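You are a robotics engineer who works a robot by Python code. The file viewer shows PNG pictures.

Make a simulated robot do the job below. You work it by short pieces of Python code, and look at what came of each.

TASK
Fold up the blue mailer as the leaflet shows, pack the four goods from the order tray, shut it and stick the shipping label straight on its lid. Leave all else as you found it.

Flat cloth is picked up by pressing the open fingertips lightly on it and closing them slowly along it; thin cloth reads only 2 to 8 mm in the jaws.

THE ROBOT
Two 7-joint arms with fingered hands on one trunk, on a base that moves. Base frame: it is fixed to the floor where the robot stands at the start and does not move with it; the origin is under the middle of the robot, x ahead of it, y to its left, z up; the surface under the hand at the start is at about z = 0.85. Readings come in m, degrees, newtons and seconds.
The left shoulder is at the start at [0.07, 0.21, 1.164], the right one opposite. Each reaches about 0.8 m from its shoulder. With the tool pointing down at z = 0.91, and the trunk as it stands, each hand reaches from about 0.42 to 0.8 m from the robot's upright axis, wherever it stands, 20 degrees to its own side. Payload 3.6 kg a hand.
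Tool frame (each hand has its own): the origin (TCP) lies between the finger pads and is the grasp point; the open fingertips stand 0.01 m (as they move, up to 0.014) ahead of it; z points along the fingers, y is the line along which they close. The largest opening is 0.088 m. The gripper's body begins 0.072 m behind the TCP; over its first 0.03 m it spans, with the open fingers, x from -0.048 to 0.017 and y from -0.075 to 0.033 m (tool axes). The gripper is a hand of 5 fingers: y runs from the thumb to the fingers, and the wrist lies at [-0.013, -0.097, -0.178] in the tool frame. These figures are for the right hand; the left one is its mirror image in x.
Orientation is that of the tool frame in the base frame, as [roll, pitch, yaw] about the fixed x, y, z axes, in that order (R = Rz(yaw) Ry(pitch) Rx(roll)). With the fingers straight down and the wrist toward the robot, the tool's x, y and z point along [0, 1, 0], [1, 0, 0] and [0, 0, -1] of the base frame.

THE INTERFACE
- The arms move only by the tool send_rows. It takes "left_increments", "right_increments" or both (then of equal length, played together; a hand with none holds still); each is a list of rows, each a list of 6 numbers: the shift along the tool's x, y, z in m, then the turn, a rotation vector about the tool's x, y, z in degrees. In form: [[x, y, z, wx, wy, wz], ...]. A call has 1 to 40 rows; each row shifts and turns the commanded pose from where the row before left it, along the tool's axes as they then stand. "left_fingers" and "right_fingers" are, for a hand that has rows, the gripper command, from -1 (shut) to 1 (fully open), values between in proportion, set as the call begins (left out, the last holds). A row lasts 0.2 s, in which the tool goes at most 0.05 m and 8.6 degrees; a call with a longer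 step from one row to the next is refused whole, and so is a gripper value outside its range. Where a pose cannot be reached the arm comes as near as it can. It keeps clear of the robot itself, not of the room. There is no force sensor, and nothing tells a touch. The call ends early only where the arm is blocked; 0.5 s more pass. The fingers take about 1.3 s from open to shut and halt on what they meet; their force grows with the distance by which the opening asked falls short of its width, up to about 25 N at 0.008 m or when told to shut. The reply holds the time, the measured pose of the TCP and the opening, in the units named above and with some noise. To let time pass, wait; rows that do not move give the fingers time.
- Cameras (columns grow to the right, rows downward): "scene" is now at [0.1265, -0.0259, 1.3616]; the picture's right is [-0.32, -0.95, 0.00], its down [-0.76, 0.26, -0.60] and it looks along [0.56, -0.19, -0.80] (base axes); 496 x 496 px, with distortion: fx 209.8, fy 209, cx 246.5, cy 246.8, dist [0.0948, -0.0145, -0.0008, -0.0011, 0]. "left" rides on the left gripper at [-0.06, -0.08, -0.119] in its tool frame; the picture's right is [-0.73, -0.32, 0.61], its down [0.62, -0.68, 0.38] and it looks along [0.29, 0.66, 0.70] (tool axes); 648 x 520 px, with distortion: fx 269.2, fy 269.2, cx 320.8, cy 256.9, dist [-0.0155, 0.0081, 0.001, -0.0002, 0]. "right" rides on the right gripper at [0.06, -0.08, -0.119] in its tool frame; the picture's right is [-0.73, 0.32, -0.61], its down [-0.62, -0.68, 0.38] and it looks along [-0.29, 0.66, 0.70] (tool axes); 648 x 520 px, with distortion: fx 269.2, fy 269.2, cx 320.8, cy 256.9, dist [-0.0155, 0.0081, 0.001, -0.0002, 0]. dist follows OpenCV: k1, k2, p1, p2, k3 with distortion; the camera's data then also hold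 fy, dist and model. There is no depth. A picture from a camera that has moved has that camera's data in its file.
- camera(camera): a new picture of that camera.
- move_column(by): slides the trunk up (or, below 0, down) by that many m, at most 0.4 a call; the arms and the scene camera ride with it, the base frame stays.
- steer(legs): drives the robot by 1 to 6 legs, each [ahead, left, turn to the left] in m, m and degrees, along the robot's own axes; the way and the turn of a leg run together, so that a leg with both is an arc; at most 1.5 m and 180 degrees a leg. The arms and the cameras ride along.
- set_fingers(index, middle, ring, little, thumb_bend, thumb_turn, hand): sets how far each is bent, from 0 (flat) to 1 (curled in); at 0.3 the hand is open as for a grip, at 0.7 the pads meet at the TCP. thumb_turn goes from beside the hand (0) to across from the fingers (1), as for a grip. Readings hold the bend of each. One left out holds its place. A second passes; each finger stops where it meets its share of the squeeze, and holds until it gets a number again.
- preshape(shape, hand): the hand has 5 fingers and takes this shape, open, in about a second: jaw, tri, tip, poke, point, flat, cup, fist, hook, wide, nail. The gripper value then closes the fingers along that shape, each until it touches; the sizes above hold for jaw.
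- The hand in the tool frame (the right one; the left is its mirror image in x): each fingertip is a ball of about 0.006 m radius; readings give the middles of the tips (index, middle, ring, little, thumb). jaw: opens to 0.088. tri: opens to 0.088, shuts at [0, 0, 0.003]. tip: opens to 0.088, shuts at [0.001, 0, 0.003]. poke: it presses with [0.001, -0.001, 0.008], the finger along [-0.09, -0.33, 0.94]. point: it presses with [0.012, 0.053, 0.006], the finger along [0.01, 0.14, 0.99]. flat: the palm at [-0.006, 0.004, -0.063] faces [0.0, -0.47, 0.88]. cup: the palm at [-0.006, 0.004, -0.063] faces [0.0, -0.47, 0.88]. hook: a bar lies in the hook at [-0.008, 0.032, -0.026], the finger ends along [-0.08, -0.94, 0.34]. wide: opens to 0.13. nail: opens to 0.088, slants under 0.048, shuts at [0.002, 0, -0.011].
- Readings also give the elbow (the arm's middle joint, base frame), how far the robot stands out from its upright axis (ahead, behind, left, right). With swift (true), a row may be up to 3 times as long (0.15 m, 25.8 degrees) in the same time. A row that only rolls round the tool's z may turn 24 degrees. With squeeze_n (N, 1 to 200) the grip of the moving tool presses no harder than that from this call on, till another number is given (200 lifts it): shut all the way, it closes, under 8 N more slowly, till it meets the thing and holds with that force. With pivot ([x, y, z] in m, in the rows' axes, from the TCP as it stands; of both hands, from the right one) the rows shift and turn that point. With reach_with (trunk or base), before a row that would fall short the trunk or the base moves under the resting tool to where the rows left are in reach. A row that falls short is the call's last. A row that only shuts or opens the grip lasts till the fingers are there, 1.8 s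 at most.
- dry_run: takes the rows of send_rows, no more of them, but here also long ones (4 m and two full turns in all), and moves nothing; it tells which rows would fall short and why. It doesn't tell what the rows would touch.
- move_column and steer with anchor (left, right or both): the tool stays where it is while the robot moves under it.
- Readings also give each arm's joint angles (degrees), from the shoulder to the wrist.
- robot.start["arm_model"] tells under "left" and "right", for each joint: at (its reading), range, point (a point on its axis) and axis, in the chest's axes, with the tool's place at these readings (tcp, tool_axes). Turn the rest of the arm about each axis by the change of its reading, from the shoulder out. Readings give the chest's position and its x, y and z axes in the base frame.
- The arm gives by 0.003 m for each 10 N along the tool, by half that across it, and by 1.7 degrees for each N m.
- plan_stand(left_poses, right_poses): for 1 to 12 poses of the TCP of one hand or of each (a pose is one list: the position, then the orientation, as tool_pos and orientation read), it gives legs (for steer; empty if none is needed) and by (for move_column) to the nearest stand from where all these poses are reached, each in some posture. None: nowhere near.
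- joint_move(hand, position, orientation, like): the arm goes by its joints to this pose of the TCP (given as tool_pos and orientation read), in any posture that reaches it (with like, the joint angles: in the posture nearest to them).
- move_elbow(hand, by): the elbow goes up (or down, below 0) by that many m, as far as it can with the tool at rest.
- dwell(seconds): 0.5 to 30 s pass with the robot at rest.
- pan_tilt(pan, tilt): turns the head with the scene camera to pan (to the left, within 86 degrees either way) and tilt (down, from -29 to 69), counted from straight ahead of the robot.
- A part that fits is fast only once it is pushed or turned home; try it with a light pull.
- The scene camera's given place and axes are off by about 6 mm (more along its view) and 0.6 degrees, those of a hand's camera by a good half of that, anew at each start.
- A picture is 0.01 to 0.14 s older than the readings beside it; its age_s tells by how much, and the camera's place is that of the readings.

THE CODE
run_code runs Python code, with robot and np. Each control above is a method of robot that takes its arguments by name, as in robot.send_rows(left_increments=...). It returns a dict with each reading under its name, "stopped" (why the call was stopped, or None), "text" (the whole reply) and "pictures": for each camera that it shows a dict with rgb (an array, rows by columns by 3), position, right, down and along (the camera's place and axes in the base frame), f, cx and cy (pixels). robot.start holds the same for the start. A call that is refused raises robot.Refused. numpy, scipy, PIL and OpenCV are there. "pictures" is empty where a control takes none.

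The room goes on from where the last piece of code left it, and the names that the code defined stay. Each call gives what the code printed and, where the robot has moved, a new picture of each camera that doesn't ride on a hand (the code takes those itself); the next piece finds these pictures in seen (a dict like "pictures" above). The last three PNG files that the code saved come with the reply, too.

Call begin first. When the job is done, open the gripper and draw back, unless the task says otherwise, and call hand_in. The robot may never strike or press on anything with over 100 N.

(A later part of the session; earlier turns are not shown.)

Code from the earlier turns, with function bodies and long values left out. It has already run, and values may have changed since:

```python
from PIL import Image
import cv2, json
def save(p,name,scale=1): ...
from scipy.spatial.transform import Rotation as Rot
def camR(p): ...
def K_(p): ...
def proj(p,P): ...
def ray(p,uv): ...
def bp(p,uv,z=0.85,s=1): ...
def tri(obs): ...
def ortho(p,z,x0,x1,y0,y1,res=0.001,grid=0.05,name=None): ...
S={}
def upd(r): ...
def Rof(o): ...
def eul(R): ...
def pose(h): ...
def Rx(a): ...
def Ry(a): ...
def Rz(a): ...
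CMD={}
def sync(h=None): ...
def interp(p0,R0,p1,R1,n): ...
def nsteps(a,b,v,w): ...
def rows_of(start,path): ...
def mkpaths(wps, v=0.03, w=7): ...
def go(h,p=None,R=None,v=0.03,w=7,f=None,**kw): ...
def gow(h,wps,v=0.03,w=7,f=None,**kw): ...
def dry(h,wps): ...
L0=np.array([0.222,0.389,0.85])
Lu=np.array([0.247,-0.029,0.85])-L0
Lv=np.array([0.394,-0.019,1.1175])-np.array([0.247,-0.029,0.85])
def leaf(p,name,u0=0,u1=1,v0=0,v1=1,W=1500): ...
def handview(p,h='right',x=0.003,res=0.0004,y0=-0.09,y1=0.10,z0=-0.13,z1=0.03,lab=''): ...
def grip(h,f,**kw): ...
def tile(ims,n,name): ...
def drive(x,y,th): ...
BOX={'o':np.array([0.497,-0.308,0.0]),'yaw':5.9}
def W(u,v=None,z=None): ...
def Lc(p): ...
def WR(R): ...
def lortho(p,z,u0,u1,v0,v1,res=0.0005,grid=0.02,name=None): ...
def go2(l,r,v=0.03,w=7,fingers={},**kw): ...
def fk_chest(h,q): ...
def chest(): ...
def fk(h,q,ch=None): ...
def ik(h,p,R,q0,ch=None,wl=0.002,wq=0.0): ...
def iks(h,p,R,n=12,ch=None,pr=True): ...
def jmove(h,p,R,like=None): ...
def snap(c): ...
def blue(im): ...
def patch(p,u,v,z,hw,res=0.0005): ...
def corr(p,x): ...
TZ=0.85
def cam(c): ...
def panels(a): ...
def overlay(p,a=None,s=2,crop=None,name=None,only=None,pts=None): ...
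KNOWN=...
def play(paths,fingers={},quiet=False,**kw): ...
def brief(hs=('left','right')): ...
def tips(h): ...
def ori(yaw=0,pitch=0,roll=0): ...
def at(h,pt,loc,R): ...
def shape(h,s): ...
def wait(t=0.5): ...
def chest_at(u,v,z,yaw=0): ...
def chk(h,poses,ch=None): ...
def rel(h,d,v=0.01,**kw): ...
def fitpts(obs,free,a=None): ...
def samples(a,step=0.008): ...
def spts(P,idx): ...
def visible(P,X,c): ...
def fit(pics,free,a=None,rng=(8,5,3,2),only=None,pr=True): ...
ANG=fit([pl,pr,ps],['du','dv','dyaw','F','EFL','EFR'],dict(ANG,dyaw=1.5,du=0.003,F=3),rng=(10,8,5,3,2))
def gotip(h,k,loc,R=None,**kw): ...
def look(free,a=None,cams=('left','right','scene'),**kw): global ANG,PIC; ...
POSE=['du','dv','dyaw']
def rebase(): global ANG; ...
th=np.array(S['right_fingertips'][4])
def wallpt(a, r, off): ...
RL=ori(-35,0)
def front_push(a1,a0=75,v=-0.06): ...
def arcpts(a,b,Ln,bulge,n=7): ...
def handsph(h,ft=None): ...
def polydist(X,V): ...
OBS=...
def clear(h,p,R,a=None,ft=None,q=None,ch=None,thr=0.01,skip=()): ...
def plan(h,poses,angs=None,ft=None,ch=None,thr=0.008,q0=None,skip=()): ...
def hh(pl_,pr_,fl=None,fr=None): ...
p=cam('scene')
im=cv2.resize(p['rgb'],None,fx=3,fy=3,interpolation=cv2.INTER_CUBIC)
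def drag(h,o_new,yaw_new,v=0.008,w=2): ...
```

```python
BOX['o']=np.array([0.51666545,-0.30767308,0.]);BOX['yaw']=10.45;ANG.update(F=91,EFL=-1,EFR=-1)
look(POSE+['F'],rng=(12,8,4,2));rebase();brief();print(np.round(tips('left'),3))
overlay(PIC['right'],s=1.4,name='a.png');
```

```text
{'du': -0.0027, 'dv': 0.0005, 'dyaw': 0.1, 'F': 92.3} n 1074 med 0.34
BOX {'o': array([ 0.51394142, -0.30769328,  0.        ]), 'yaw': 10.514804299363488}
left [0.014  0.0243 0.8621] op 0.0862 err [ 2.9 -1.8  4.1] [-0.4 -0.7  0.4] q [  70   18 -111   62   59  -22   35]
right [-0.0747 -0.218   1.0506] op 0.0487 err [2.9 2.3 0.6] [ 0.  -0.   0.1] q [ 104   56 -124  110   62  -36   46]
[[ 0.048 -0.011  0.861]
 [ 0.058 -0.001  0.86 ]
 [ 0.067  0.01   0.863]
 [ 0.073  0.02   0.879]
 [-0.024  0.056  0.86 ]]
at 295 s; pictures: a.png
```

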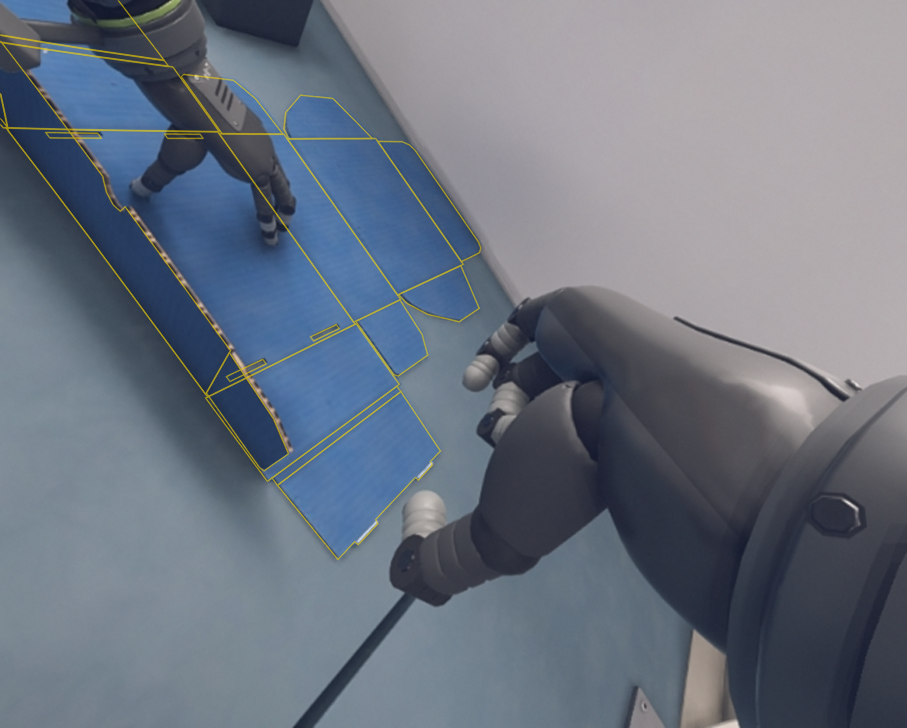

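```python
_src=None
rel('left',(0,0,0.11),v=0.02,quiet=True)
go('left',W(-0.02,0.13,1.05),ori(-35,0),quiet=True)
shape('right','tri');grip('right',-0.2);wait()
print(S['right_opening'],S['right_bend'],S['right_fingertips'])
go('right',W(-0.0765,-0.045,0.96),ori(0,0))
go('right',W(-0.0765,-0.045,0.913),ori(0,0),v=0.01)
print(np.round(tips('right'),3))
overlay(cam('left'),s=1.4,name='a.png');overlay(cam('right'),s=1.4,name='b.png');
```

```text
0.0353 [0.54, 0.54, 0.95, 0.96, 0.53, 1.0] [[0.0073, 0.0241, 0.0033], [-0.0086, 0.0231, 0.0039], [-0.0208, -0.0059, -0.0463], [-0.0312, -0.0068, -0.0518], [0.0003, -0.0236, 0.0028]]
right [-0.0762 -0.0427  0.958 ] op 0.0353 err [ 0.3  2.3 -2. ] [ 0.  -0.1  0.1] q [  82   24 -113  102   35  -64   95]
right [-0.0743 -0.0439  0.9098] op 0.0353 err [ 2.2  1.1 -3.2] [ 0.  -0.1  0.1] q [  77   22 -115   96   30  -60   97]
[[-0.05  -0.037  0.907]
 [-0.051 -0.052  0.906]
 [-0.08  -0.065  0.956]
 [-0.081 -0.075  0.962]
 [-0.098 -0.044  0.907]]
at 306 s; pictures: scene, a.png, b.png
```

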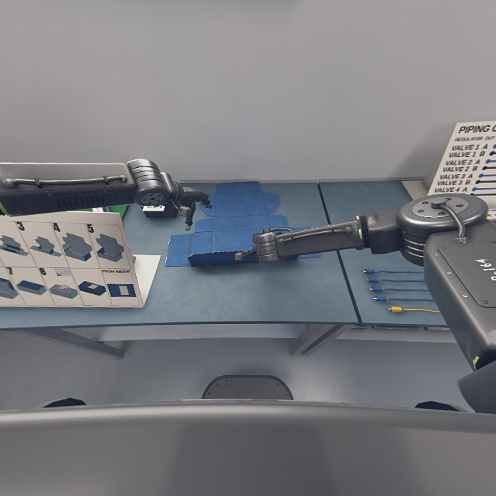

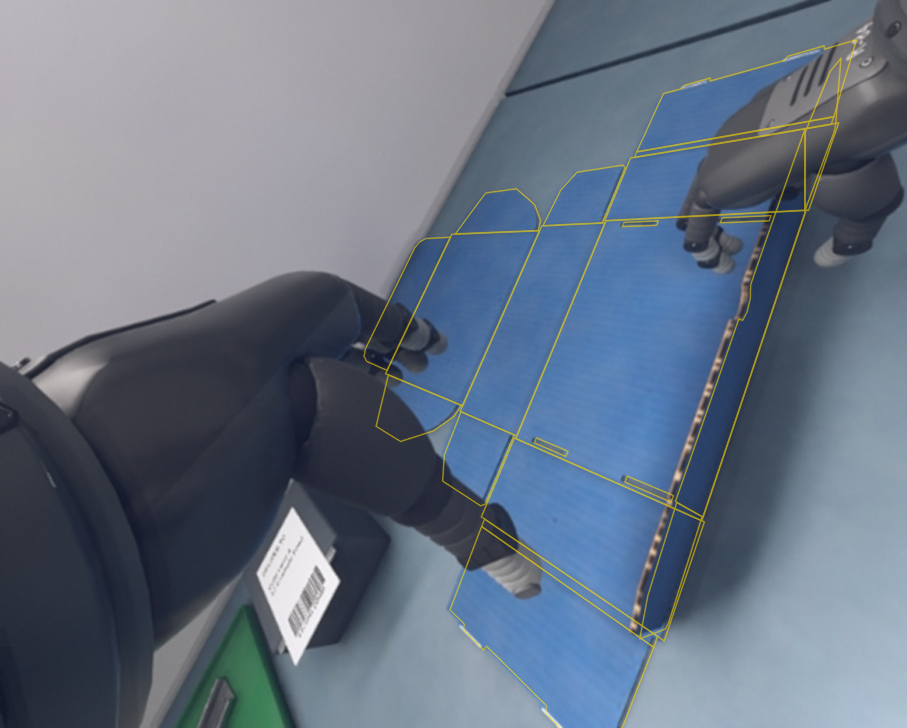

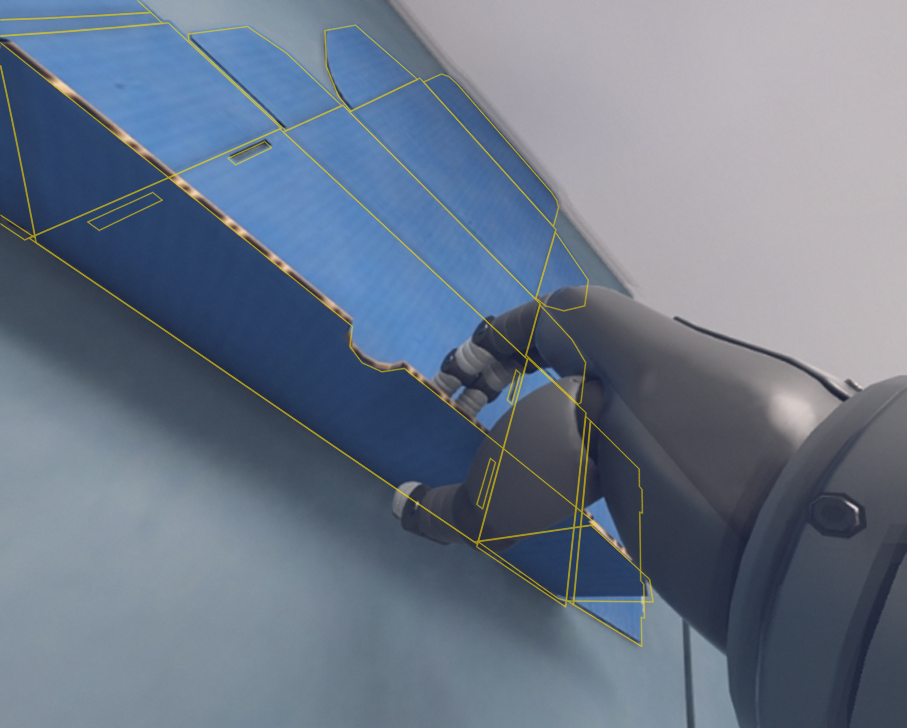

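```python
grip('right',-1,squeeze_n=12);wait();print(S['right_opening'],S['right_fingertips'])
look(POSE+['F']);rebase()
drag('right',(0.48,-0.325),4)
look(POSE+['F'],rng=(12,8,4,2))
overlay(PIC['left'],s=1.4,name='a.png');
```

```text
0.0001 [[0.0069, 0.0005, 0.0031], [-0.0075, 0.0018, 0.0024], [-0.0209, -0.0064, -0.0522], [-0.0298, -0.0064, -0.0562], [0.0007, -0.0097, 0.0033]]
{'du': -0.0, 'dv': 0.0002, 'dyaw': -0.0, 'F': 87.2} n 1097 med 0.37
BOX {'o': array([ 0.51390474, -0.30752429,  0.        ]), 'yaw': 10.476777030225746}
right [-0.1149 -0.0456  0.9133] op 0.0001 err [2.7 1.7 0.3] [ 0.  -0.2  0.2] q [  74   24 -114  104   27  -71  106]
{'du': -0.0039, 'dv': 0.0076, 'dyaw': 5.8, 'F': 88.1} n 1059 med 0.32
at 310 s; pictures: scene, a.png
```

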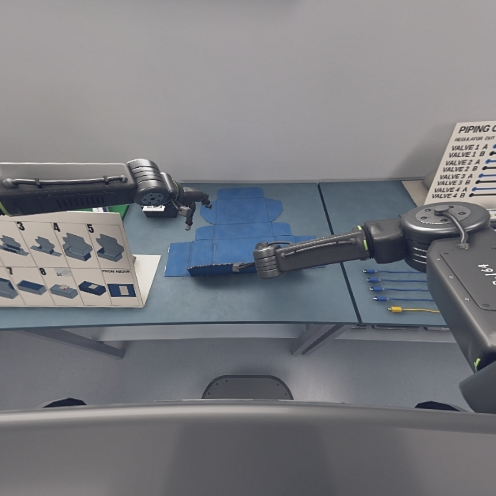

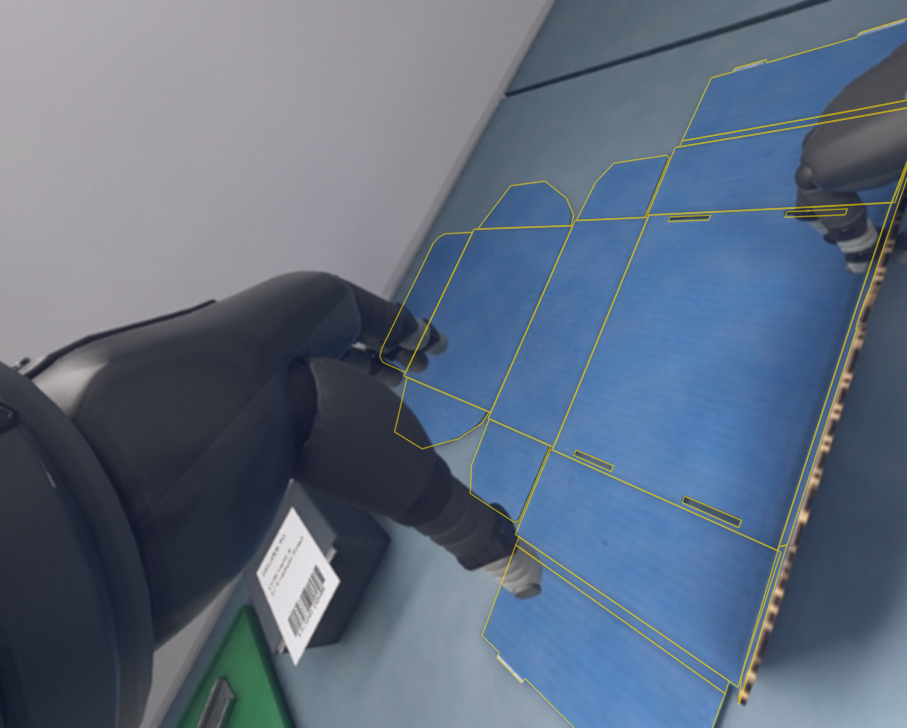

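```python
rebase()
grip('right',-0.2);rel('right',(0,0,0.08),v=0.02,quiet=True)
look(POSE+['F']);rebase()
FTS={'nail':[[0.0,0.03,-0.0104],[-0.0073,-0.0027,-0.0392],[-0.0208,-0.0059,-0.0463],[-0.0312,-0.0068,-0.0518],[-0.0006,-0.0309,-0.0106]],
'flat':[[0.0098,0.0773,-0.0169],[-0.0089,0.0894,-0.0166],[-0.0268,0.0827,-0.0194],[-0.0459,0.0629,-0.0296],[0.0336,0.048,-0.0394]],
'point':[[0.0125,0.0515,0.0006],[-0.0081,-0.0059,-0.0484],[-0.0212,-0.0077,-0.0538],[-0.0312,-0.0079,-0.0557],[0.0153,0.0261,-0.023]],
'jaw':[[0.005,0.049,0.002],[-0.009,0.05,0.003],[-0.023,0.05,0],[-0.036,0.048,-0.016],[0,-0.05,0.001]],
'poke':[[0.0025,-0.0014,0.0021],[-0.0067,-0.0033,-0.0384],[-0.0211,-0.0067,-0.0462],[-0.0315,-0.007,-0.0518],[0.0048,-0.0027,-0.0339]]}
def FT_(h,s): return np.array(FTS[s])*([1,1,1] if h=='right' else [-1,1,1])
def stand(x,y,th,z): return (np.array([x,y,z])+Rz(th)@[0.006,0,0],Rz(th))
def backposes():
    P=[];A=[]
    for a,yaw,pit,roll in [(10,90,12,0),(40,85,5,-20),(70,85,5,-35),(100,90,0,-45),(130,90,0,-50)]:
        d,z=wallpt(a,0.062,0.0075);P.append(at('right',FTS['flat'][1],(0.0765+d,-0.09,z),ori(yaw,pit)@Rot.from_rotvec(np.radians(roll)*np.array([0,0.88,0.47])).as_matrix()));A.append(dict(B=a))
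    return P,A
for st in [(-0.07,-0.385,5.7,1.31),(-0.03,-0.42,10,1.22),(-0.05,-0.5,18,1.22)]:
    ch=stand(*st);print(st)
    plan('right',[at('right',FTS['nail'][4],(0.115,-0.205,0.857),ori(80,8)),at('right',FTS['nail'][4],(0.115,-0.18,0.89),ori(80,22))],ft=FTS['nail'],ch=ch)
    P,A=backposes();plan('right',P,A,ft=FTS['flat'],ch=ch)
    plan('left',[(W(0.0,0.05,0.862),ori(-35,0)),(W(-0.01,0.225,0.862),ori(0,0))],[dict(B=75),dict(B=130)],ft=FT_('left','jaw'),ch=ch)
```

```text
BOX {'o': array([ 0.47557335, -0.31771258,  0.        ]), 'yaw': 9.843496410839302}
{'du': -0.0013, 'dv': -0.0002, 'dyaw': 0.1, 'F': 87.6} n 1159 med 0.37
BOX {'o': array([ 0.47428796, -0.31814833,  0.        ]), 'yaw': 9.945411936911372}
(-0.07, -0.385, 5.7, 1.31)
r [ 0.12  -0.173  0.851] [  65   10 -108   11  -21   55   71] ERR 0.058 m9 | thumb_tip/table:0 index_tip/EBR:7
r [ 0.12  -0.148  0.892] [  65   11 -100   11  -16   62   67] ERR 0.052 m9 | 
r [ 0.13  -0.174  0.82 ] [  63    9 -117   11  -11   55   60] ERR 0.092 m9 | middle/B:-8 ring/L:-7 little/DR:-7 index/B:-5 ring/DR:-5 index_tip/table:-4 ring/B:-4 middle_tip/table:-2
r [ 0.132 -0.178  0.861] [  65    9 -109   11  -21   53   50] ERR 0.044 m9 | middle/B:-7 index_tip/B:-6 little/DR:-5 ring/L:-5 ring/DR:-3 ring/B:-1 index/B:0 middle_tip/B:0
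r [ 0.122 -0.177  0.887] [  65   11 -100   11  -25   55   35] ERR 0.014 m9 | palm/DR:-8 little/DR:-8 ring/DR:-7 middle/B:-7 index_tip/B:-5 middle/L:-4 middle/DR:-3 ring/L:-3
r [ 0.107 -0.175  0.906] [ 67  21 -97  32 -35  49  31] m30 | index_tip/B:-4 middle/DR:-3 middle/L:-3 palm/DR:-3 middle/B:-2 index/B:-2 index/EBR:-2 index/DR:0
r [ 0.08  -0.173  0.899] [ 63  31 -93  50 -42  41  31] m40 | index/DR:-6 index/B:-5 index/EBR:-5 index_tip/B:-2 middle_tip/B:0 index/L:0 thumb/EBR:1 middle/B:2
l [-0.     0.05   0.862] [  62   29 -100   83   35  -36   52] m45 | middle_tip/base:1 index_tip/base:2 middle_tip/table:2 thumb_tip/base:3 index_tip/table:3 ring_tip/base:4
l [-0.01   0.225  0.862] [ 52  50 -89  96  20 -50  79] m31 | middle_tip/IL:1 index_tip/IL:2 middle_tip/table:2 thumb_tip/IL:3 index_tip/table:3 ring_tip/IL:4 wrist/leaflet:23 arm/leaflet:23
(-0.03, -0.42, 10, 1.22)
r [ 0.12  -0.173  0.851] [  76   19 -119   28  -14   60   81] m21 | thumb_tip/table:0 index_tip/EBR:7
r [ 0.12  -0.148  0.892] [  74   25 -103   35  -16   61   78] m20 | 
r [ 0.13  -0.174  0.82 ] [  69   12 -120   11   -8   70   67] ERR 0.027 m9 | middle/B:-8 ring/L:-7 little/DR:-7 index/B:-5 ring/DR:-5 index_tip/table:-4 ring/B:-4 middle_tip/table:-2
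r [ 0.132 -0.178  0.861] [  77   28 -109   45  -30   49   68] m32 | middle/B:-7 index_tip/B:-6 little/DR:-5 ring/L:-5 ring/DR:-3 ring/B:-1 index/B:0 middle_tip/B:0
r [ 0.122 -0.177  0.887] [  76   39 -101   66  -44   37   65] m44 | palm/DR:-8 little/DR:-8 ring/DR:-7 middle/B:-7 index_tip/B:-5 middle/L:-4 middle/DR:-3 ring/L:-3
r [ 0.107 -0.175  0.906] [ 76  44 -97  76 -56  36  64] m45 | index_tip/B:-4 middle/DR:-3 middle/L:-3 palm/DR:-3 middle/B:-2 index/B:-2 index/EBR:-2 index/DR:0
r [ 0.08  -0.173  0.899] [ 71  49 -94  85 -64  32  64] m49 | index/DR:-6 index/B:-5 index/EBR:-5 index_tip/B:-2 middle_tip/B:0 index/L:0 thumb/EBR:1 middle/B:2
l [-0.     0.05   0.862] [  73   38 -102  103   42  -44   51] m37 | middle_tip/base:1 index_tip/base:2 middle_tip/table:2 thumb_tip/base:3 index_tip/table:3 ring_tip/base:4
l [-0.01   0.225  0.862] [ 66  60 -95 112  30 -55  74] m26 | middle_tip/IL:1 index_tip/IL:2 middle_tip/table:2 thumb_tip/IL:3 index_tip/table:3 ring_tip/IL:4 arm/leaflet:21 wrist/leaflet:23
(-0.05, -0.5, 18, 1.22)
r [ 0.12  -0.173  0.851] [ 62  20 -58  28 105 -65 -84] m16 | thumb_tip/table:0 index_tip/EBR:7
r [ 0.12  -0.148  0.892] [ 59  24 -53  36 116 -64 -86] m17 | 
r [ 0.13  -0.174  0.82 ] [  69   14 -119   11   -7   65   71] ERR 0.027 m9 | middle/B:-8 ring/L:-7 little/DR:-7 index/B:-5 ring/DR:-5 index_tip/table:-4 ring/B:-4 middle_tip/table:-2
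r [ 0.132 -0.178  0.861] [  77   28 -109   44  -30   44   73] m37 | middle/B:-7 index_tip/B:-6 little/DR:-5 ring/L:-5 ring/DR:-3 ring/B:-1 index/B:0 middle_tip/B:0
r [ 0.122 -0.177  0.887] [  77   39 -102   65  -46   32   72] m45 | palm/DR:-8 little/DR:-8 ring/DR:-7 middle/B:-7 index_tip/B:-5 middle/L:-4 middle/DR:-3 ring/L:-3
r [ 0.107 -0.175  0.906] [ 77  44 -99  76 -60  31  73] m48 | index_tip/B:-4 middle/DR:-3 middle/L:-3 palm/DR:-3 middle/B:-2 index/B:-2 index/EBR:-2 index/DR:0
r [ 0.08  -0.173  0.899] [ 73  48 -96  85 -70  27  76] m51 | index/DR:-6 index/B:-5 index/EBR:-5 index_tip/B:-2 middle_tip/B:0 index/L:0 thumb/EBR:1 middle/B:2
l [-0.     0.05   0.862] [  76   33 -103   88   61  -35   27] m44 | middle_tip/base:1 index_tip/base:2 middle_tip/table:2 thumb_tip/base:3 index_tip/table:3 ring_tip/base:4
l [-0.01   0.225  0.862] [ 68  52 -93  94  44 -45  54] m36 | middle_tip/IL:1 index_tip/IL:2 middle_tip/table:2 thumb_tip/IL:3 index_tip/table:3 ring_tip/IL:4 wrist/leaflet:23 arm/leaflet:34
at 313 s; pictures: scene
```

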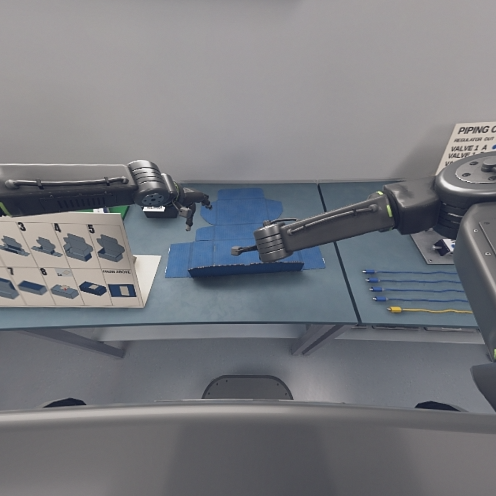

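```python
ps=cam('scene');save(ps,'s.png',1)
Image.fromarray(ps['rgb'][290:430,130:420]).resize((1450,700),Image.LANCZOS).save('a.png')
for uv,z in [((297,352),0.0),((247,376),0.15),((247,376),0.25),((207,385),0.2),((288,385),0.2),((330,328),0.8)]: print(uv,z,np.round(bp(ps,uv,z),3))
print(S['stands out'],S['robot x, y, heading'])
```

```text
(297, 352) 0.0 [ 0.318 -0.664  0.   ]
(247, 376) 0.15 [ 0.148 -0.362  0.15 ]
(247, 376) 0.25 [ 0.141 -0.362  0.25 ]
(207, 385) 0.2 [ 0.088 -0.164  0.2  ]
(288, 385) 0.2 [ 0.131 -0.573  0.2  ]
(330, 328) 0.8 [ 0.261 -0.614  0.8  ]
[0.628, 0.267, 0.491, 0.38] [-0.073, -0.3831, 5.7]
at 313 s; pictures: s.png, a.png
```

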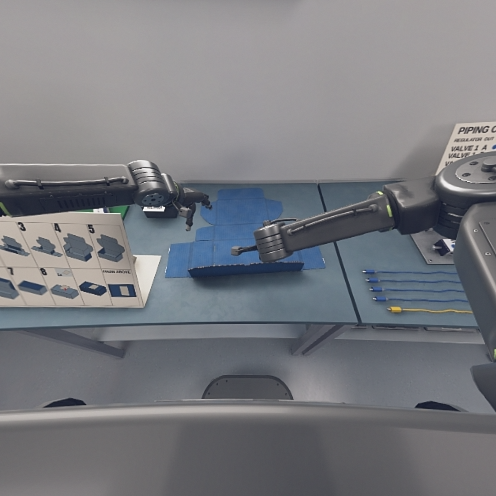

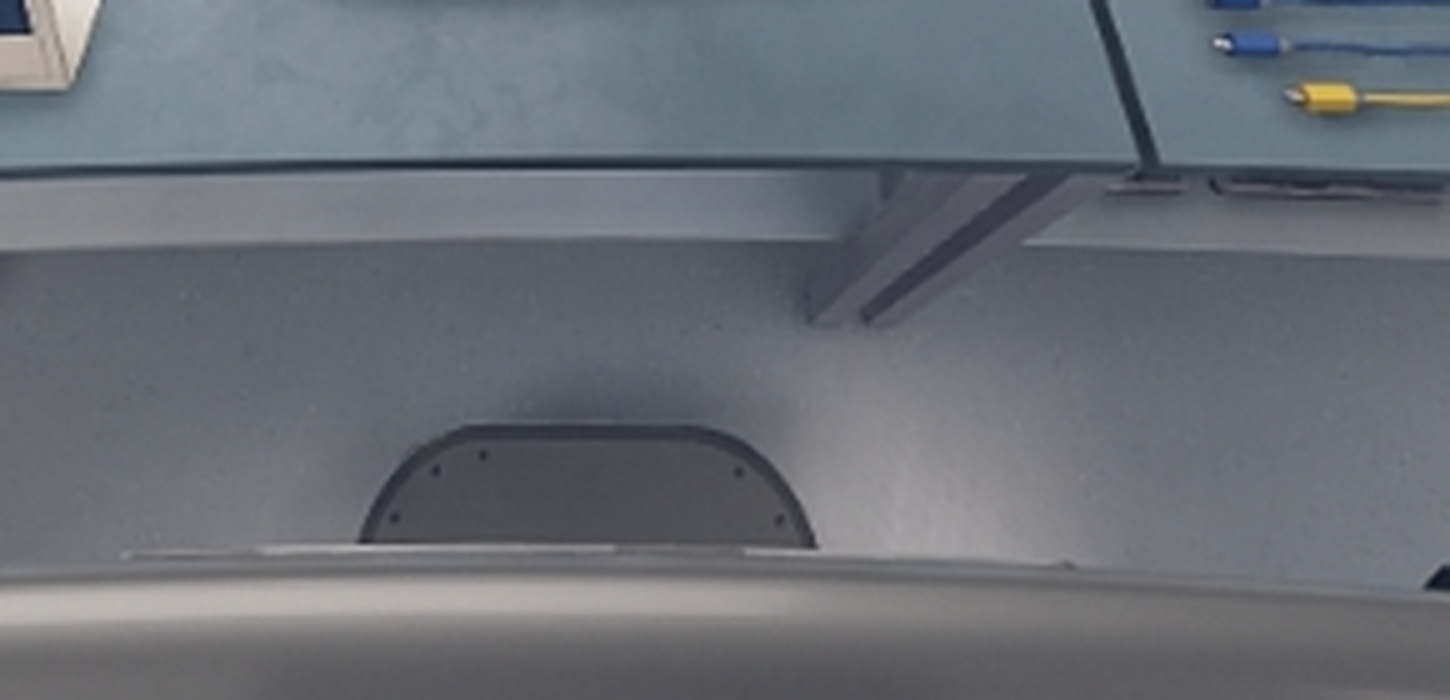

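```python
def drive(x,y,th,anchor=None):
    X,Y,T=S['robot x, y, heading'];d=Rz(-T)@np.array([x-X,y-Y,0]);dt=th-T;d=Rz(-dt/2)@d
    kw={'anchor':anchor} if anchor else {}
    r=upd(robot.steer(legs=[[float(d[0]),float(d[1]),float(dt)]],**kw));wait(0.5);sync();print(r['stopped'],S['robot x, y, heading'],[l for l in r['text'].split('\n') if not l.startswith(KNOWN)])
def column(z,anchor=None):
    kw={'anchor':anchor} if anchor else {}
    r=upd(robot.move_column(by=float(z-S['chest position'][2]),**kw));wait(0.5);sync();print(r['stopped'],S['chest position'],[l for l in r['text'].split('\n') if not l.startswith(KNOWN)])
go2([(W(0.005,0.05,0.99),ori(-35,0))],[(W(0.03,-0.2,1.0),ori(50,0))])
shape('right','nail');grip('right',0.1)
drive(0.0,-0.45,12,'both');column(1.21,'both');brief()
for h in('left','right'): print(h,clear(h,*pose(h),q=S[h+'_joint angles']))
upd(robot.pan_tilt(pan=0,tilt=52))
th=np.array(S['right_fingertips'][4]);print(th)
gow('right',[at('right',th,(0.112,-0.215,0.96),ori(80,8)),at('right',th,(0.112,-0.21,0.875),ori(80,8))],v=0.02)
go('left',W(0.005,0.05,0.868),ori(-35,0),v=0.02)
look(POSE+['F']);overlay(PIC['right'],s=1.4,name='a.png');
```

```text
left [0.0039 0.0492 0.991 ] op 0.0862 err [-1.1 -0.8  1. ] [-0.1  0.2  0.5] q [  84   34 -108   98   50  -42   55]
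right [ 0.0334 -0.2015  0.999 ] op 0.0345 err [ 3.4 -1.5 -1. ] [0.  0.2 0.2] q [  88   43 -113   78  116  -33  -35]
None [0.0, -0.4517, 11.9] []
None [0.0035, -0.4508, 1.2102] []
left [0.004  0.0504 0.9907] op 0.0862 err [0. 0. 0.] [0. 0. 0.] q [  99   45 -108  117   63  -48   47]
right [ 0.0336 -0.2004  1.0006] op 0.0483 err [0. 0. 0.] [0. 0. 0.] q [ 116   52 -130  110   97  -31    4]
left 
right 
[ 0.     -0.0306 -0.0114]
right [ 0.1167 -0.1772  0.8676] op 0.0483 err [-0.9  1.4 -0.4] [-0.   0.   0.1] q [ 74  35 -97  59 134 -50 -78]
left [0.006  0.0488 0.8691] op 0.0862 err [ 1.  -1.2  1.1] [-0.   0.1  0.1] q [  82   41 -111  109   43  -40   54]
{'du': 0.0003, 'dv': 0.0001, 'dyaw': 0.0, 'F': 84.1} n 982 med 0.37
at 331 s; pictures: scene, a.png
```

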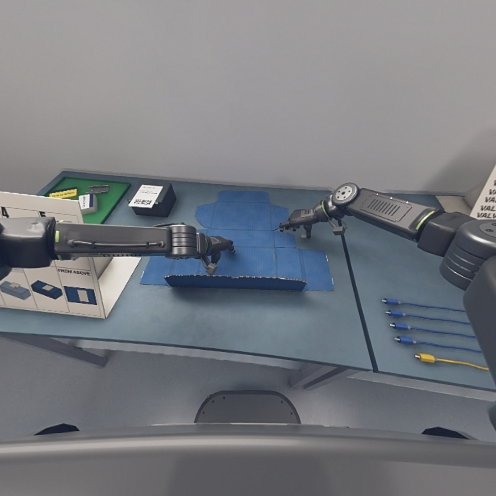

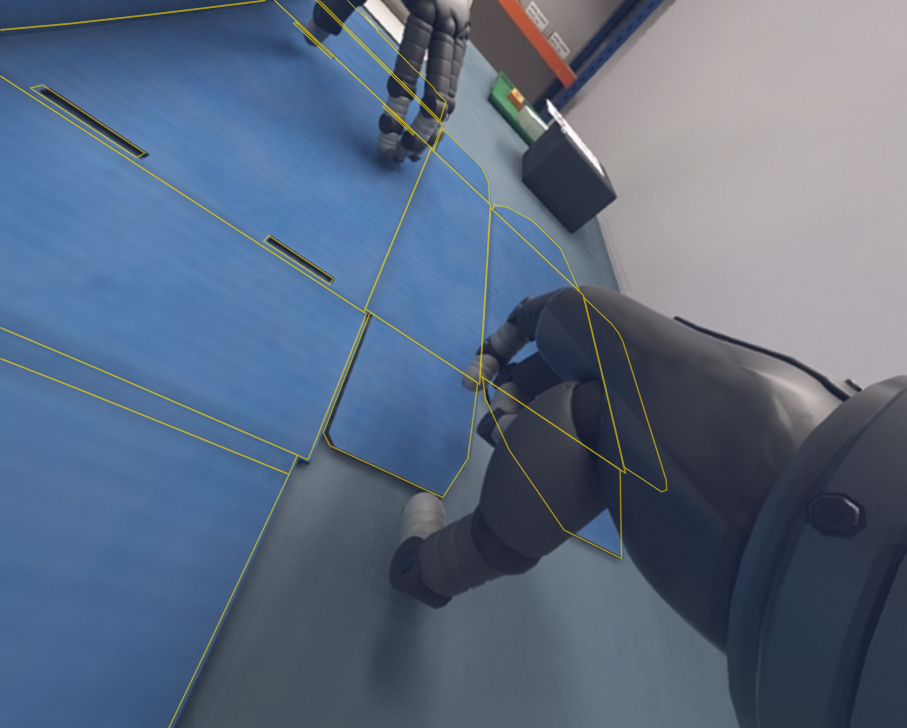

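```python
def scoop(h,hinge,e,Lp,yaw,a1,push=0.25,p1=22):
    hinge=np.array([hinge[0],hinge[1],0.]);e=np.array([e[0],e[1],0.]);th=np.array(S[h+'_fingertips'][4])
    P=lambda d,z,pit: at(h,th,hinge+e*d+[0,0,z],ori(yaw,pit))
    gow(h,[P(Lp+0.016,0.868,8)],v=0.015,quiet=True)
    gow(h,[P(Lp+0.016,0.8560,8)],v=0.004,quiet=True);print(np.round(tips(h)[4],4))
    gow(h,[P(Lp-0.0003,0.8560,8)],v=0.003,quiet=True);print(np.round(tips(h)[4],4))
    wp=[]
    for dz in np.arange(0.002,0.0181,0.002):
        d=np.sqrt(Lp**2-dz**2)-0.0003-push*dz;wp.append(P(d,0.856+dz,8+dz/0.018*(p1-8)))
    r0=np.hypot(d,0.023);a0=np.degrees(np.arctan2(0.023,d))
    for a in np.arange(a0+3,a1+3,3):
        r=r0-0.00008*(a-a0);wp.append(P(r*np.cos(np.radians(a)),0.851+r*np.sin(np.radians(a)),p1))
    gow(h,wp,v=0.005);print(np.round(tips(h)[4],4))
rebase()
rel('left',(0,0,-0.011),v=0.003,quiet=True)
scoop('right',(0.112,-0.1175),(0,-1),0.0725,80,45)
look(POSE+['EBR','B'],dict(EBR=40),rng=(12,8,4,2));overlay(PIC['right'],s=1.4,name='a.png');overlay(PIC['left'],s=1.4,name='b.png');
```

```text
BOX {'o': array([ 0.47454623, -0.31801631,  0.        ]), 'yaw': 9.950641879072183}
[ 0.1125 -0.2063  0.8566]
[ 0.1123 -0.1943  0.8585]
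right [ 0.1179 -0.1332  0.9   ] op 0.0479 err [ 0.2 -1.4 -0.5] [ 0.1 -0.1  0.2] q [ 67  35 -82  61 137 -50 -82]
[ 0.1129 -0.1656  0.8984]
{'du': 0.0006, 'dv': 0.0034, 'dyaw': 0.5, 'EBR': 38.0, 'B': 0.2} n 948 med 0.36
at 340 s; pictures: scene, a.png, b.png
```

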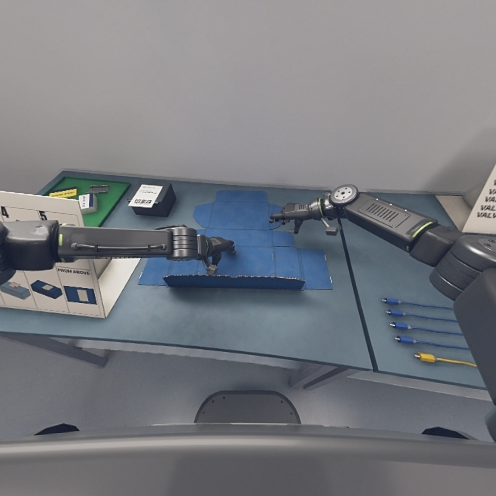

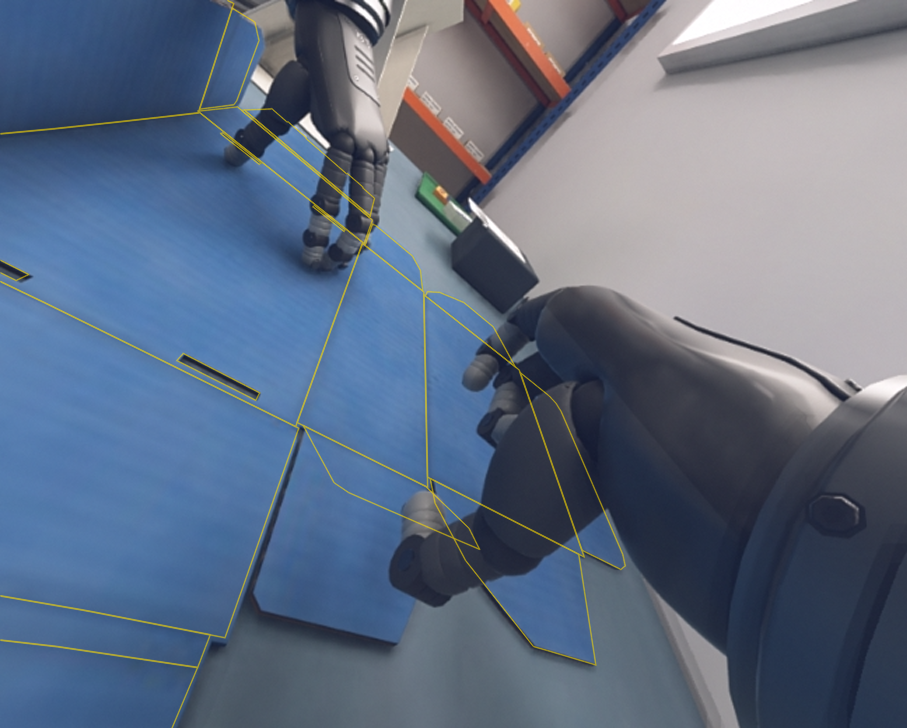

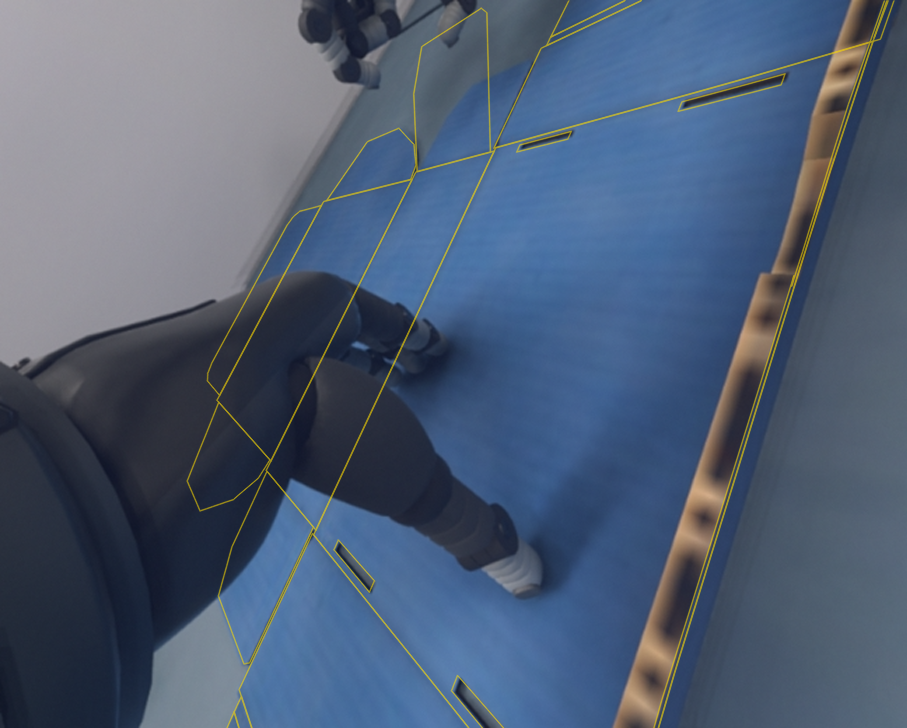

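```python
rel('right',(0,-0.05,0),v=0.02,quiet=True)
look(POSE+['EBR','B','F'],dict(EBR=2,F=87),rng=(8,4,2));rebase()
h='right';hinge=np.array([0.112,-0.1175,0]);e=np.array([0,-1.,0]);Lp=0.0725;yaw=86
th=np.array(S[h+'_fingertips'][4])
P=lambda d,z,pit: at(h,th,hinge+e*d+[0,0,z],ori(yaw,pit))
gow(h,[P(Lp+0.016,0.868,8)],v=0.015,quiet=True)
gow(h,[P(Lp+0.016,0.8565,8)],v=0.004,quiet=True);print(np.round(tips(h)[4],4))
ims=[]
for d in [0.004,0.0,-0.003]:
    gow(h,[P(Lp+d,0.8565,8)],v=0.003,quiet=True);print(np.round(tips(h)[4],4),S['right_fingertips'][4])
    look(POSE+['EBR'],rng=(4,2));ims.append(overlay(PIC['right'],s=2,crop=(150,450,200,480)))
tile(ims,3,'a.png');brief()
```

```text
{'du': 0.0011, 'dv': 0.0036, 'dyaw': 0.4, 'EBR': 0.8, 'B': -0.0, 'F': 85.7} n 1038 med 0.46
BOX {'o': array([ 0.47496132, -0.31429583,  0.        ]), 'yaw': 10.376729864325096}
[ 0.1131 -0.2064  0.8567]
[ 0.1127 -0.1959  0.857 ] [-0.0005, -0.031, -0.0109]
{'du': 0.0001, 'dv': 0.0004, 'dyaw': 0.2, 'EBR': 1.2} n 962 med 0.49
[ 0.1127 -0.1937  0.856 ] [-0.0007, -0.0319, -0.0102]
{'du': -0.0003, 'dv': 0.0004, 'dyaw': 0.2, 'EBR': 0.1} n 948 med 0.48
[ 0.1122 -0.1904  0.8571] [0.0006, -0.0308, -0.0113]
{'du': -0.0004, 'dv': 0.0019, 'dyaw': 0.4, 'EBR': 0.4} n 931 med 0.48
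left [0.006  0.0426 0.863 ] op 0.0848 err [ 2.  -3.7  6. ] [-0.4 -1.1  0.2] q [  80   41 -110  108   40  -40   55]
right [ 0.1152 -0.1584  0.8501] op 0.0485 err [ 1.4 -3.6  0.1] [-0.2 -0.3 -0.3] q [ 69  28 -88  50 128 -57 -83]
at 347 s; pictures: scene, a.png
```

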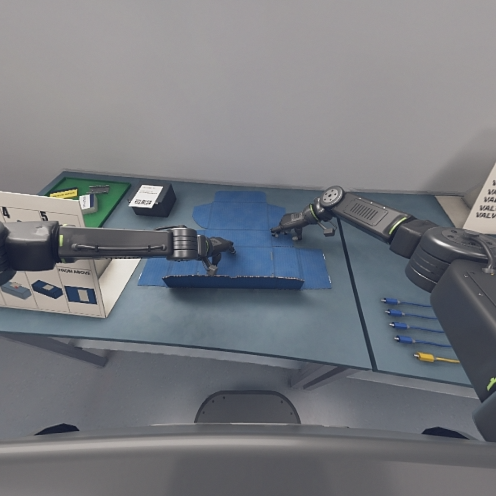

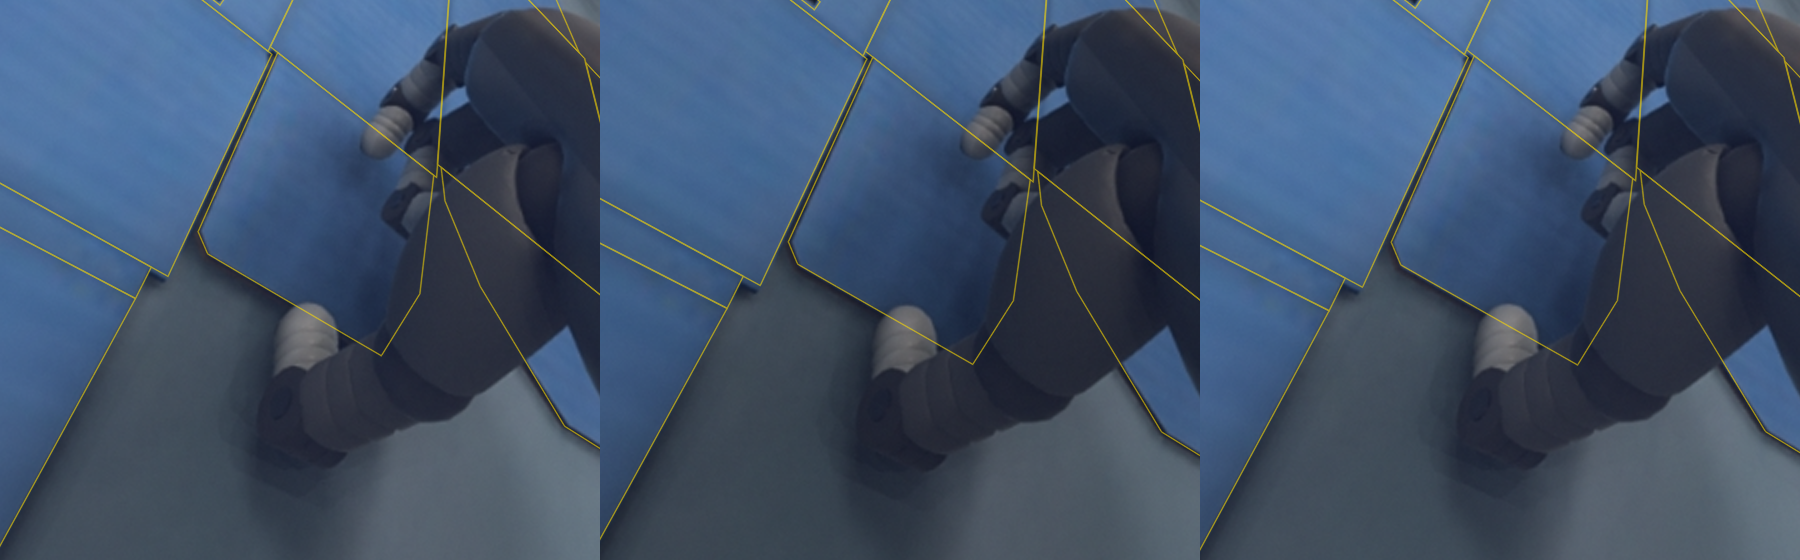

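```python
wp=[P(Lp-0.004,0.8565,14)]
for dz in np.arange(0.0015,0.0151,0.0015):
    d=np.sqrt(Lp**2-dz**2)-0.004-0.3*dz;wp.append(P(d,0.8565+dz,14+dz/0.015*14))
gow(h,wp,v=0.004);print(np.round(tips(h)[4],4))
look(POSE+['EBR','B'],dict(EBR=8),rng=(10,6,4,2));overlay(PIC['right'],s=2,crop=(100,500,150,500),name='a.png');
```

```text
right [ 0.1147 -0.1475  0.8757] op 0.0473 err [ 0.9  0.  -0.7] [-0.2 -0.  -0.2] q [ 61  28 -74  44 140 -64 -97]
[ 0.1117 -0.1799  0.8713]
{'du': -0.0011, 'dv': 0.0079, 'dyaw': 1.2, 'EBR': 1.6, 'B': 0.4} n 965 med 0.43
at 350 s; pictures: scene, a.png
```

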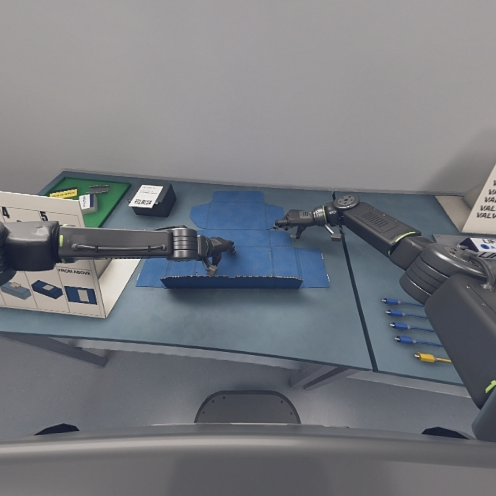

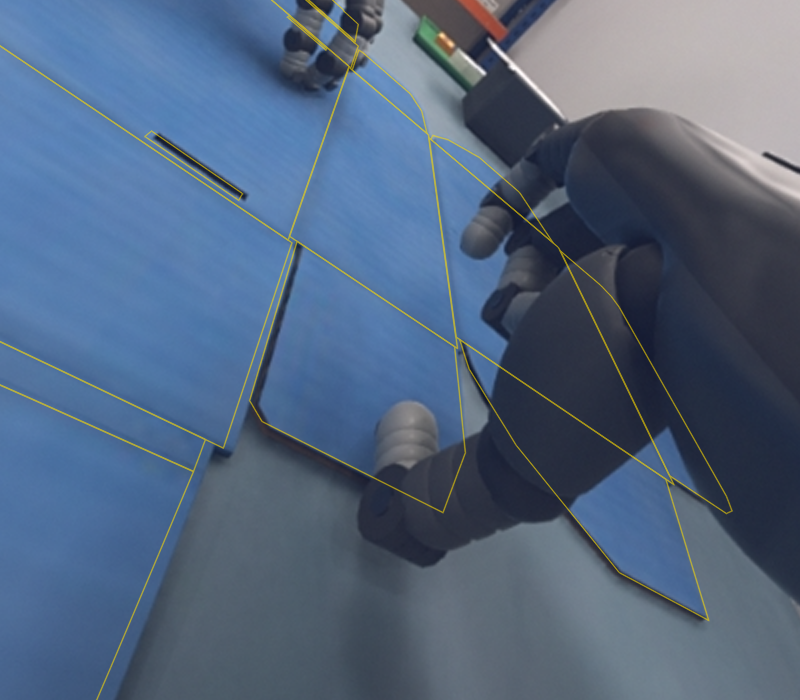

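```python
rel('right',(0,-0.03,0),v=0.02,quiet=True)
look(POSE+['EBR','B'],rng=(4,2));rebase()
gow(h,[P(Lp+0.016,0.868,4)],v=0.015,quiet=True)
gow(h,[P(Lp+0.016,0.8565,4)],v=0.004,quiet=True);print(np.round(tips(h)[[0,4]],4))
ims=[]
def edge_v(): return ANG['dv']+0.112*np.radians(ANG['dyaw'])-0.1175-Lp*np.cos(np.radians(ANG['EBR']))
for d,z,pit in [(0.0,0.8565,4),(-0.003,0.8565,4),(-0.004,0.860,8),(-0.0055,0.864,12),(-0.007,0.868,16)]:
    gow(h,[P(Lp+d,z,pit)],v=0.002,w=2,quiet=True)
    look(POSE+['EBR','B'],dict(EBR=max(1,np.degrees((z-0.856)/Lp))),rng=(8,4,2));print(np.round(tips(h)[4],4),'edge',round(edge_v(),4));ims.append(overlay(PIC['right'],s=2,crop=(150,400,250,480)))
tile(ims,3,'a.png');brief()
```

```text
{'du': -0.0011, 'dv': 0.0064, 'dyaw': 1.2, 'EBR': 1.5, 'B': 0.2} n 970 med 0.42
BOX {'o': array([ 0.47273344, -0.30822608,  0.        ]), 'yaw': 11.560196292382134}
[[ 0.1157 -0.145   0.8604]
 [ 0.1111 -0.2065  0.8569]]
{'du': 0.0003, 'dv': 0.0001, 'dyaw': 0.1, 'EBR': -0.5, 'B': 0.2} n 897 med 0.42
[ 0.1114 -0.1911  0.8578] edge -0.1896
{'du': 0.0002, 'dv': 0.0029, 'dyaw': 0.2, 'EBR': -0.0, 'B': 0.2} n 834 med 0.48
[ 0.1114 -0.1884  0.8572] edge -0.1866
{'du': -0.0009, 'dv': 0.0024, 'dyaw': 0.5, 'EBR': 0.3, 'B': 0.1} n 871 med 0.46
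[ 0.1123 -0.1884  0.8587] edge -0.1867
{'du': -0.0007, 'dv': 0.0073, 'dyaw': 0.9, 'EBR': 4.9, 'B': 0.4} n 914 med 0.42
[ 0.1113 -0.1842  0.8646] edge -0.1806
{'du': -0.0002, 'dv': 0.0069, 'dyaw': 1.2, 'EBR': 0.9, 'B': 0.1} n 948 med 0.45
[ 0.1133 -0.1838  0.8665] edge -0.1808
left [0.0092 0.0361 0.8613] op 0.086 err [ 3.2 -3.7  4.3] [-0.4 -0.8  0.1] q [  81   41 -111  108   41  -39   56]
right [ 0.115  -0.1515  0.8646] op 0.0477 err [ 1.3 -1.3 -1.5] [0.1 0.  0.1] q [ 66  27 -80  47 132 -61 -88]
at 360 s; pictures: scene, a.png
```

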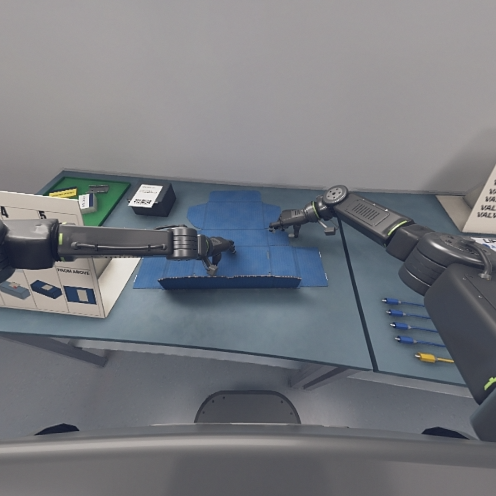

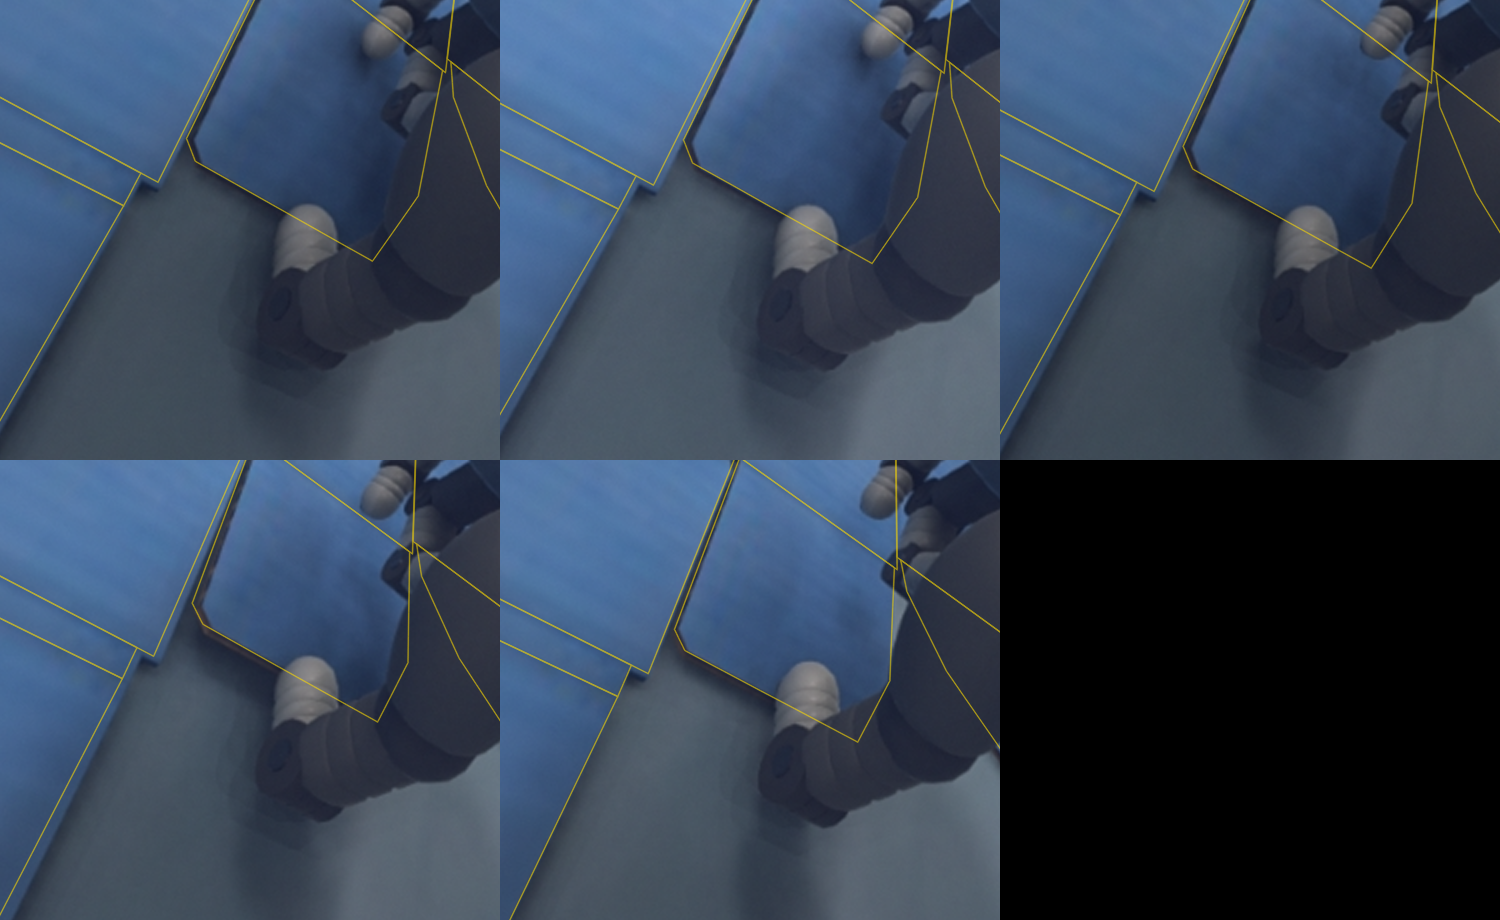

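```python
rel('right',(0,-0.02,0.10),v=0.02,quiet=True);rel('left',(0,0,0.11),v=0.02,quiet=True)
look(POSE+['EBR','B','F']);rebase()
FTS['tri']=[[0.0073,0.0241,0.0033],[-0.0086,0.0231,0.0039],[-0.0208,-0.0059,-0.0463],[-0.0312,-0.0068,-0.0518],[0.0003,-0.0236,0.0028]]
o_new=np.array([0.42,-0.37,0]);yaw_new=0
def moved(P,o_new,yaw_new):
    Q=Rz(yaw_new-BOX['yaw']);return (np.array(o_new)+Q@(P[0]-BOX['o']),Q@P[1])
PL=(W(-0.078,0.10,0.912),ori(-8,-5));PR=(W(-0.078,-0.10,0.912),ori(8,-5))
print(hh(PL,PR,FT_('left','tri'),FTS['tri']))
for st in [(-0.14,-0.42,5,1.25),(-0.17,-0.40,5,1.25)]:
    ch=stand(*st)
    plan('left',[PL,moved(PL,o_new,yaw_new)],ft=FT_('left','tri'),ch=ch,thr=-1)
    plan('right',[PR,moved(PR,o_new,yaw_new)],ft=FTS['tri'],ch=ch,thr=-1,q0=[80,25,-113,100,35,-60,95])
ortho(cam('scene'),0.85,0.15,0.95,-0.85,0.15,res=0.001,name='a.png');
```

```text
{'du': -0.0018, 'dv': 0.0062, 'dyaw': 1.1, 'EBR': 1.8, 'B': 0.3, 'F': 87.1} n 1205 med 0.42
BOX {'o': array([ 0.46975612, -0.30252218,  0.        ]), 'yaw': 12.684723597109631}
('camera', 'camera', np.float64(0.043))
l [-0.078  0.1    0.912] [  81   43 -107  106   43  -60   81] m21 | 
l [-0.117  0.06   0.912] [  80   42 -107  112   41  -59   75] m22 | 
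r [-0.078 -0.1    0.912] [  81   27 -107   93   49  -54   69] m27 | 
r [-0.161 -0.135  0.912] [  84   37 -113  115   39  -66   93] m15 | 
l [-0.078  0.1    0.912] [  82   37 -107   99   46  -59   79] m22 | 
l [-0.117  0.06   0.912] [  80   36 -106  104   44  -58   73] m23 | 
r [-0.078 -0.1    0.912] [  81   28 -105   87   53  -51   61] m30 | 
r [-0.161 -0.135  0.912] [  81   40 -108  110   41  -63   85] m18 |
at 364 s; pictures: scene, a.png
```

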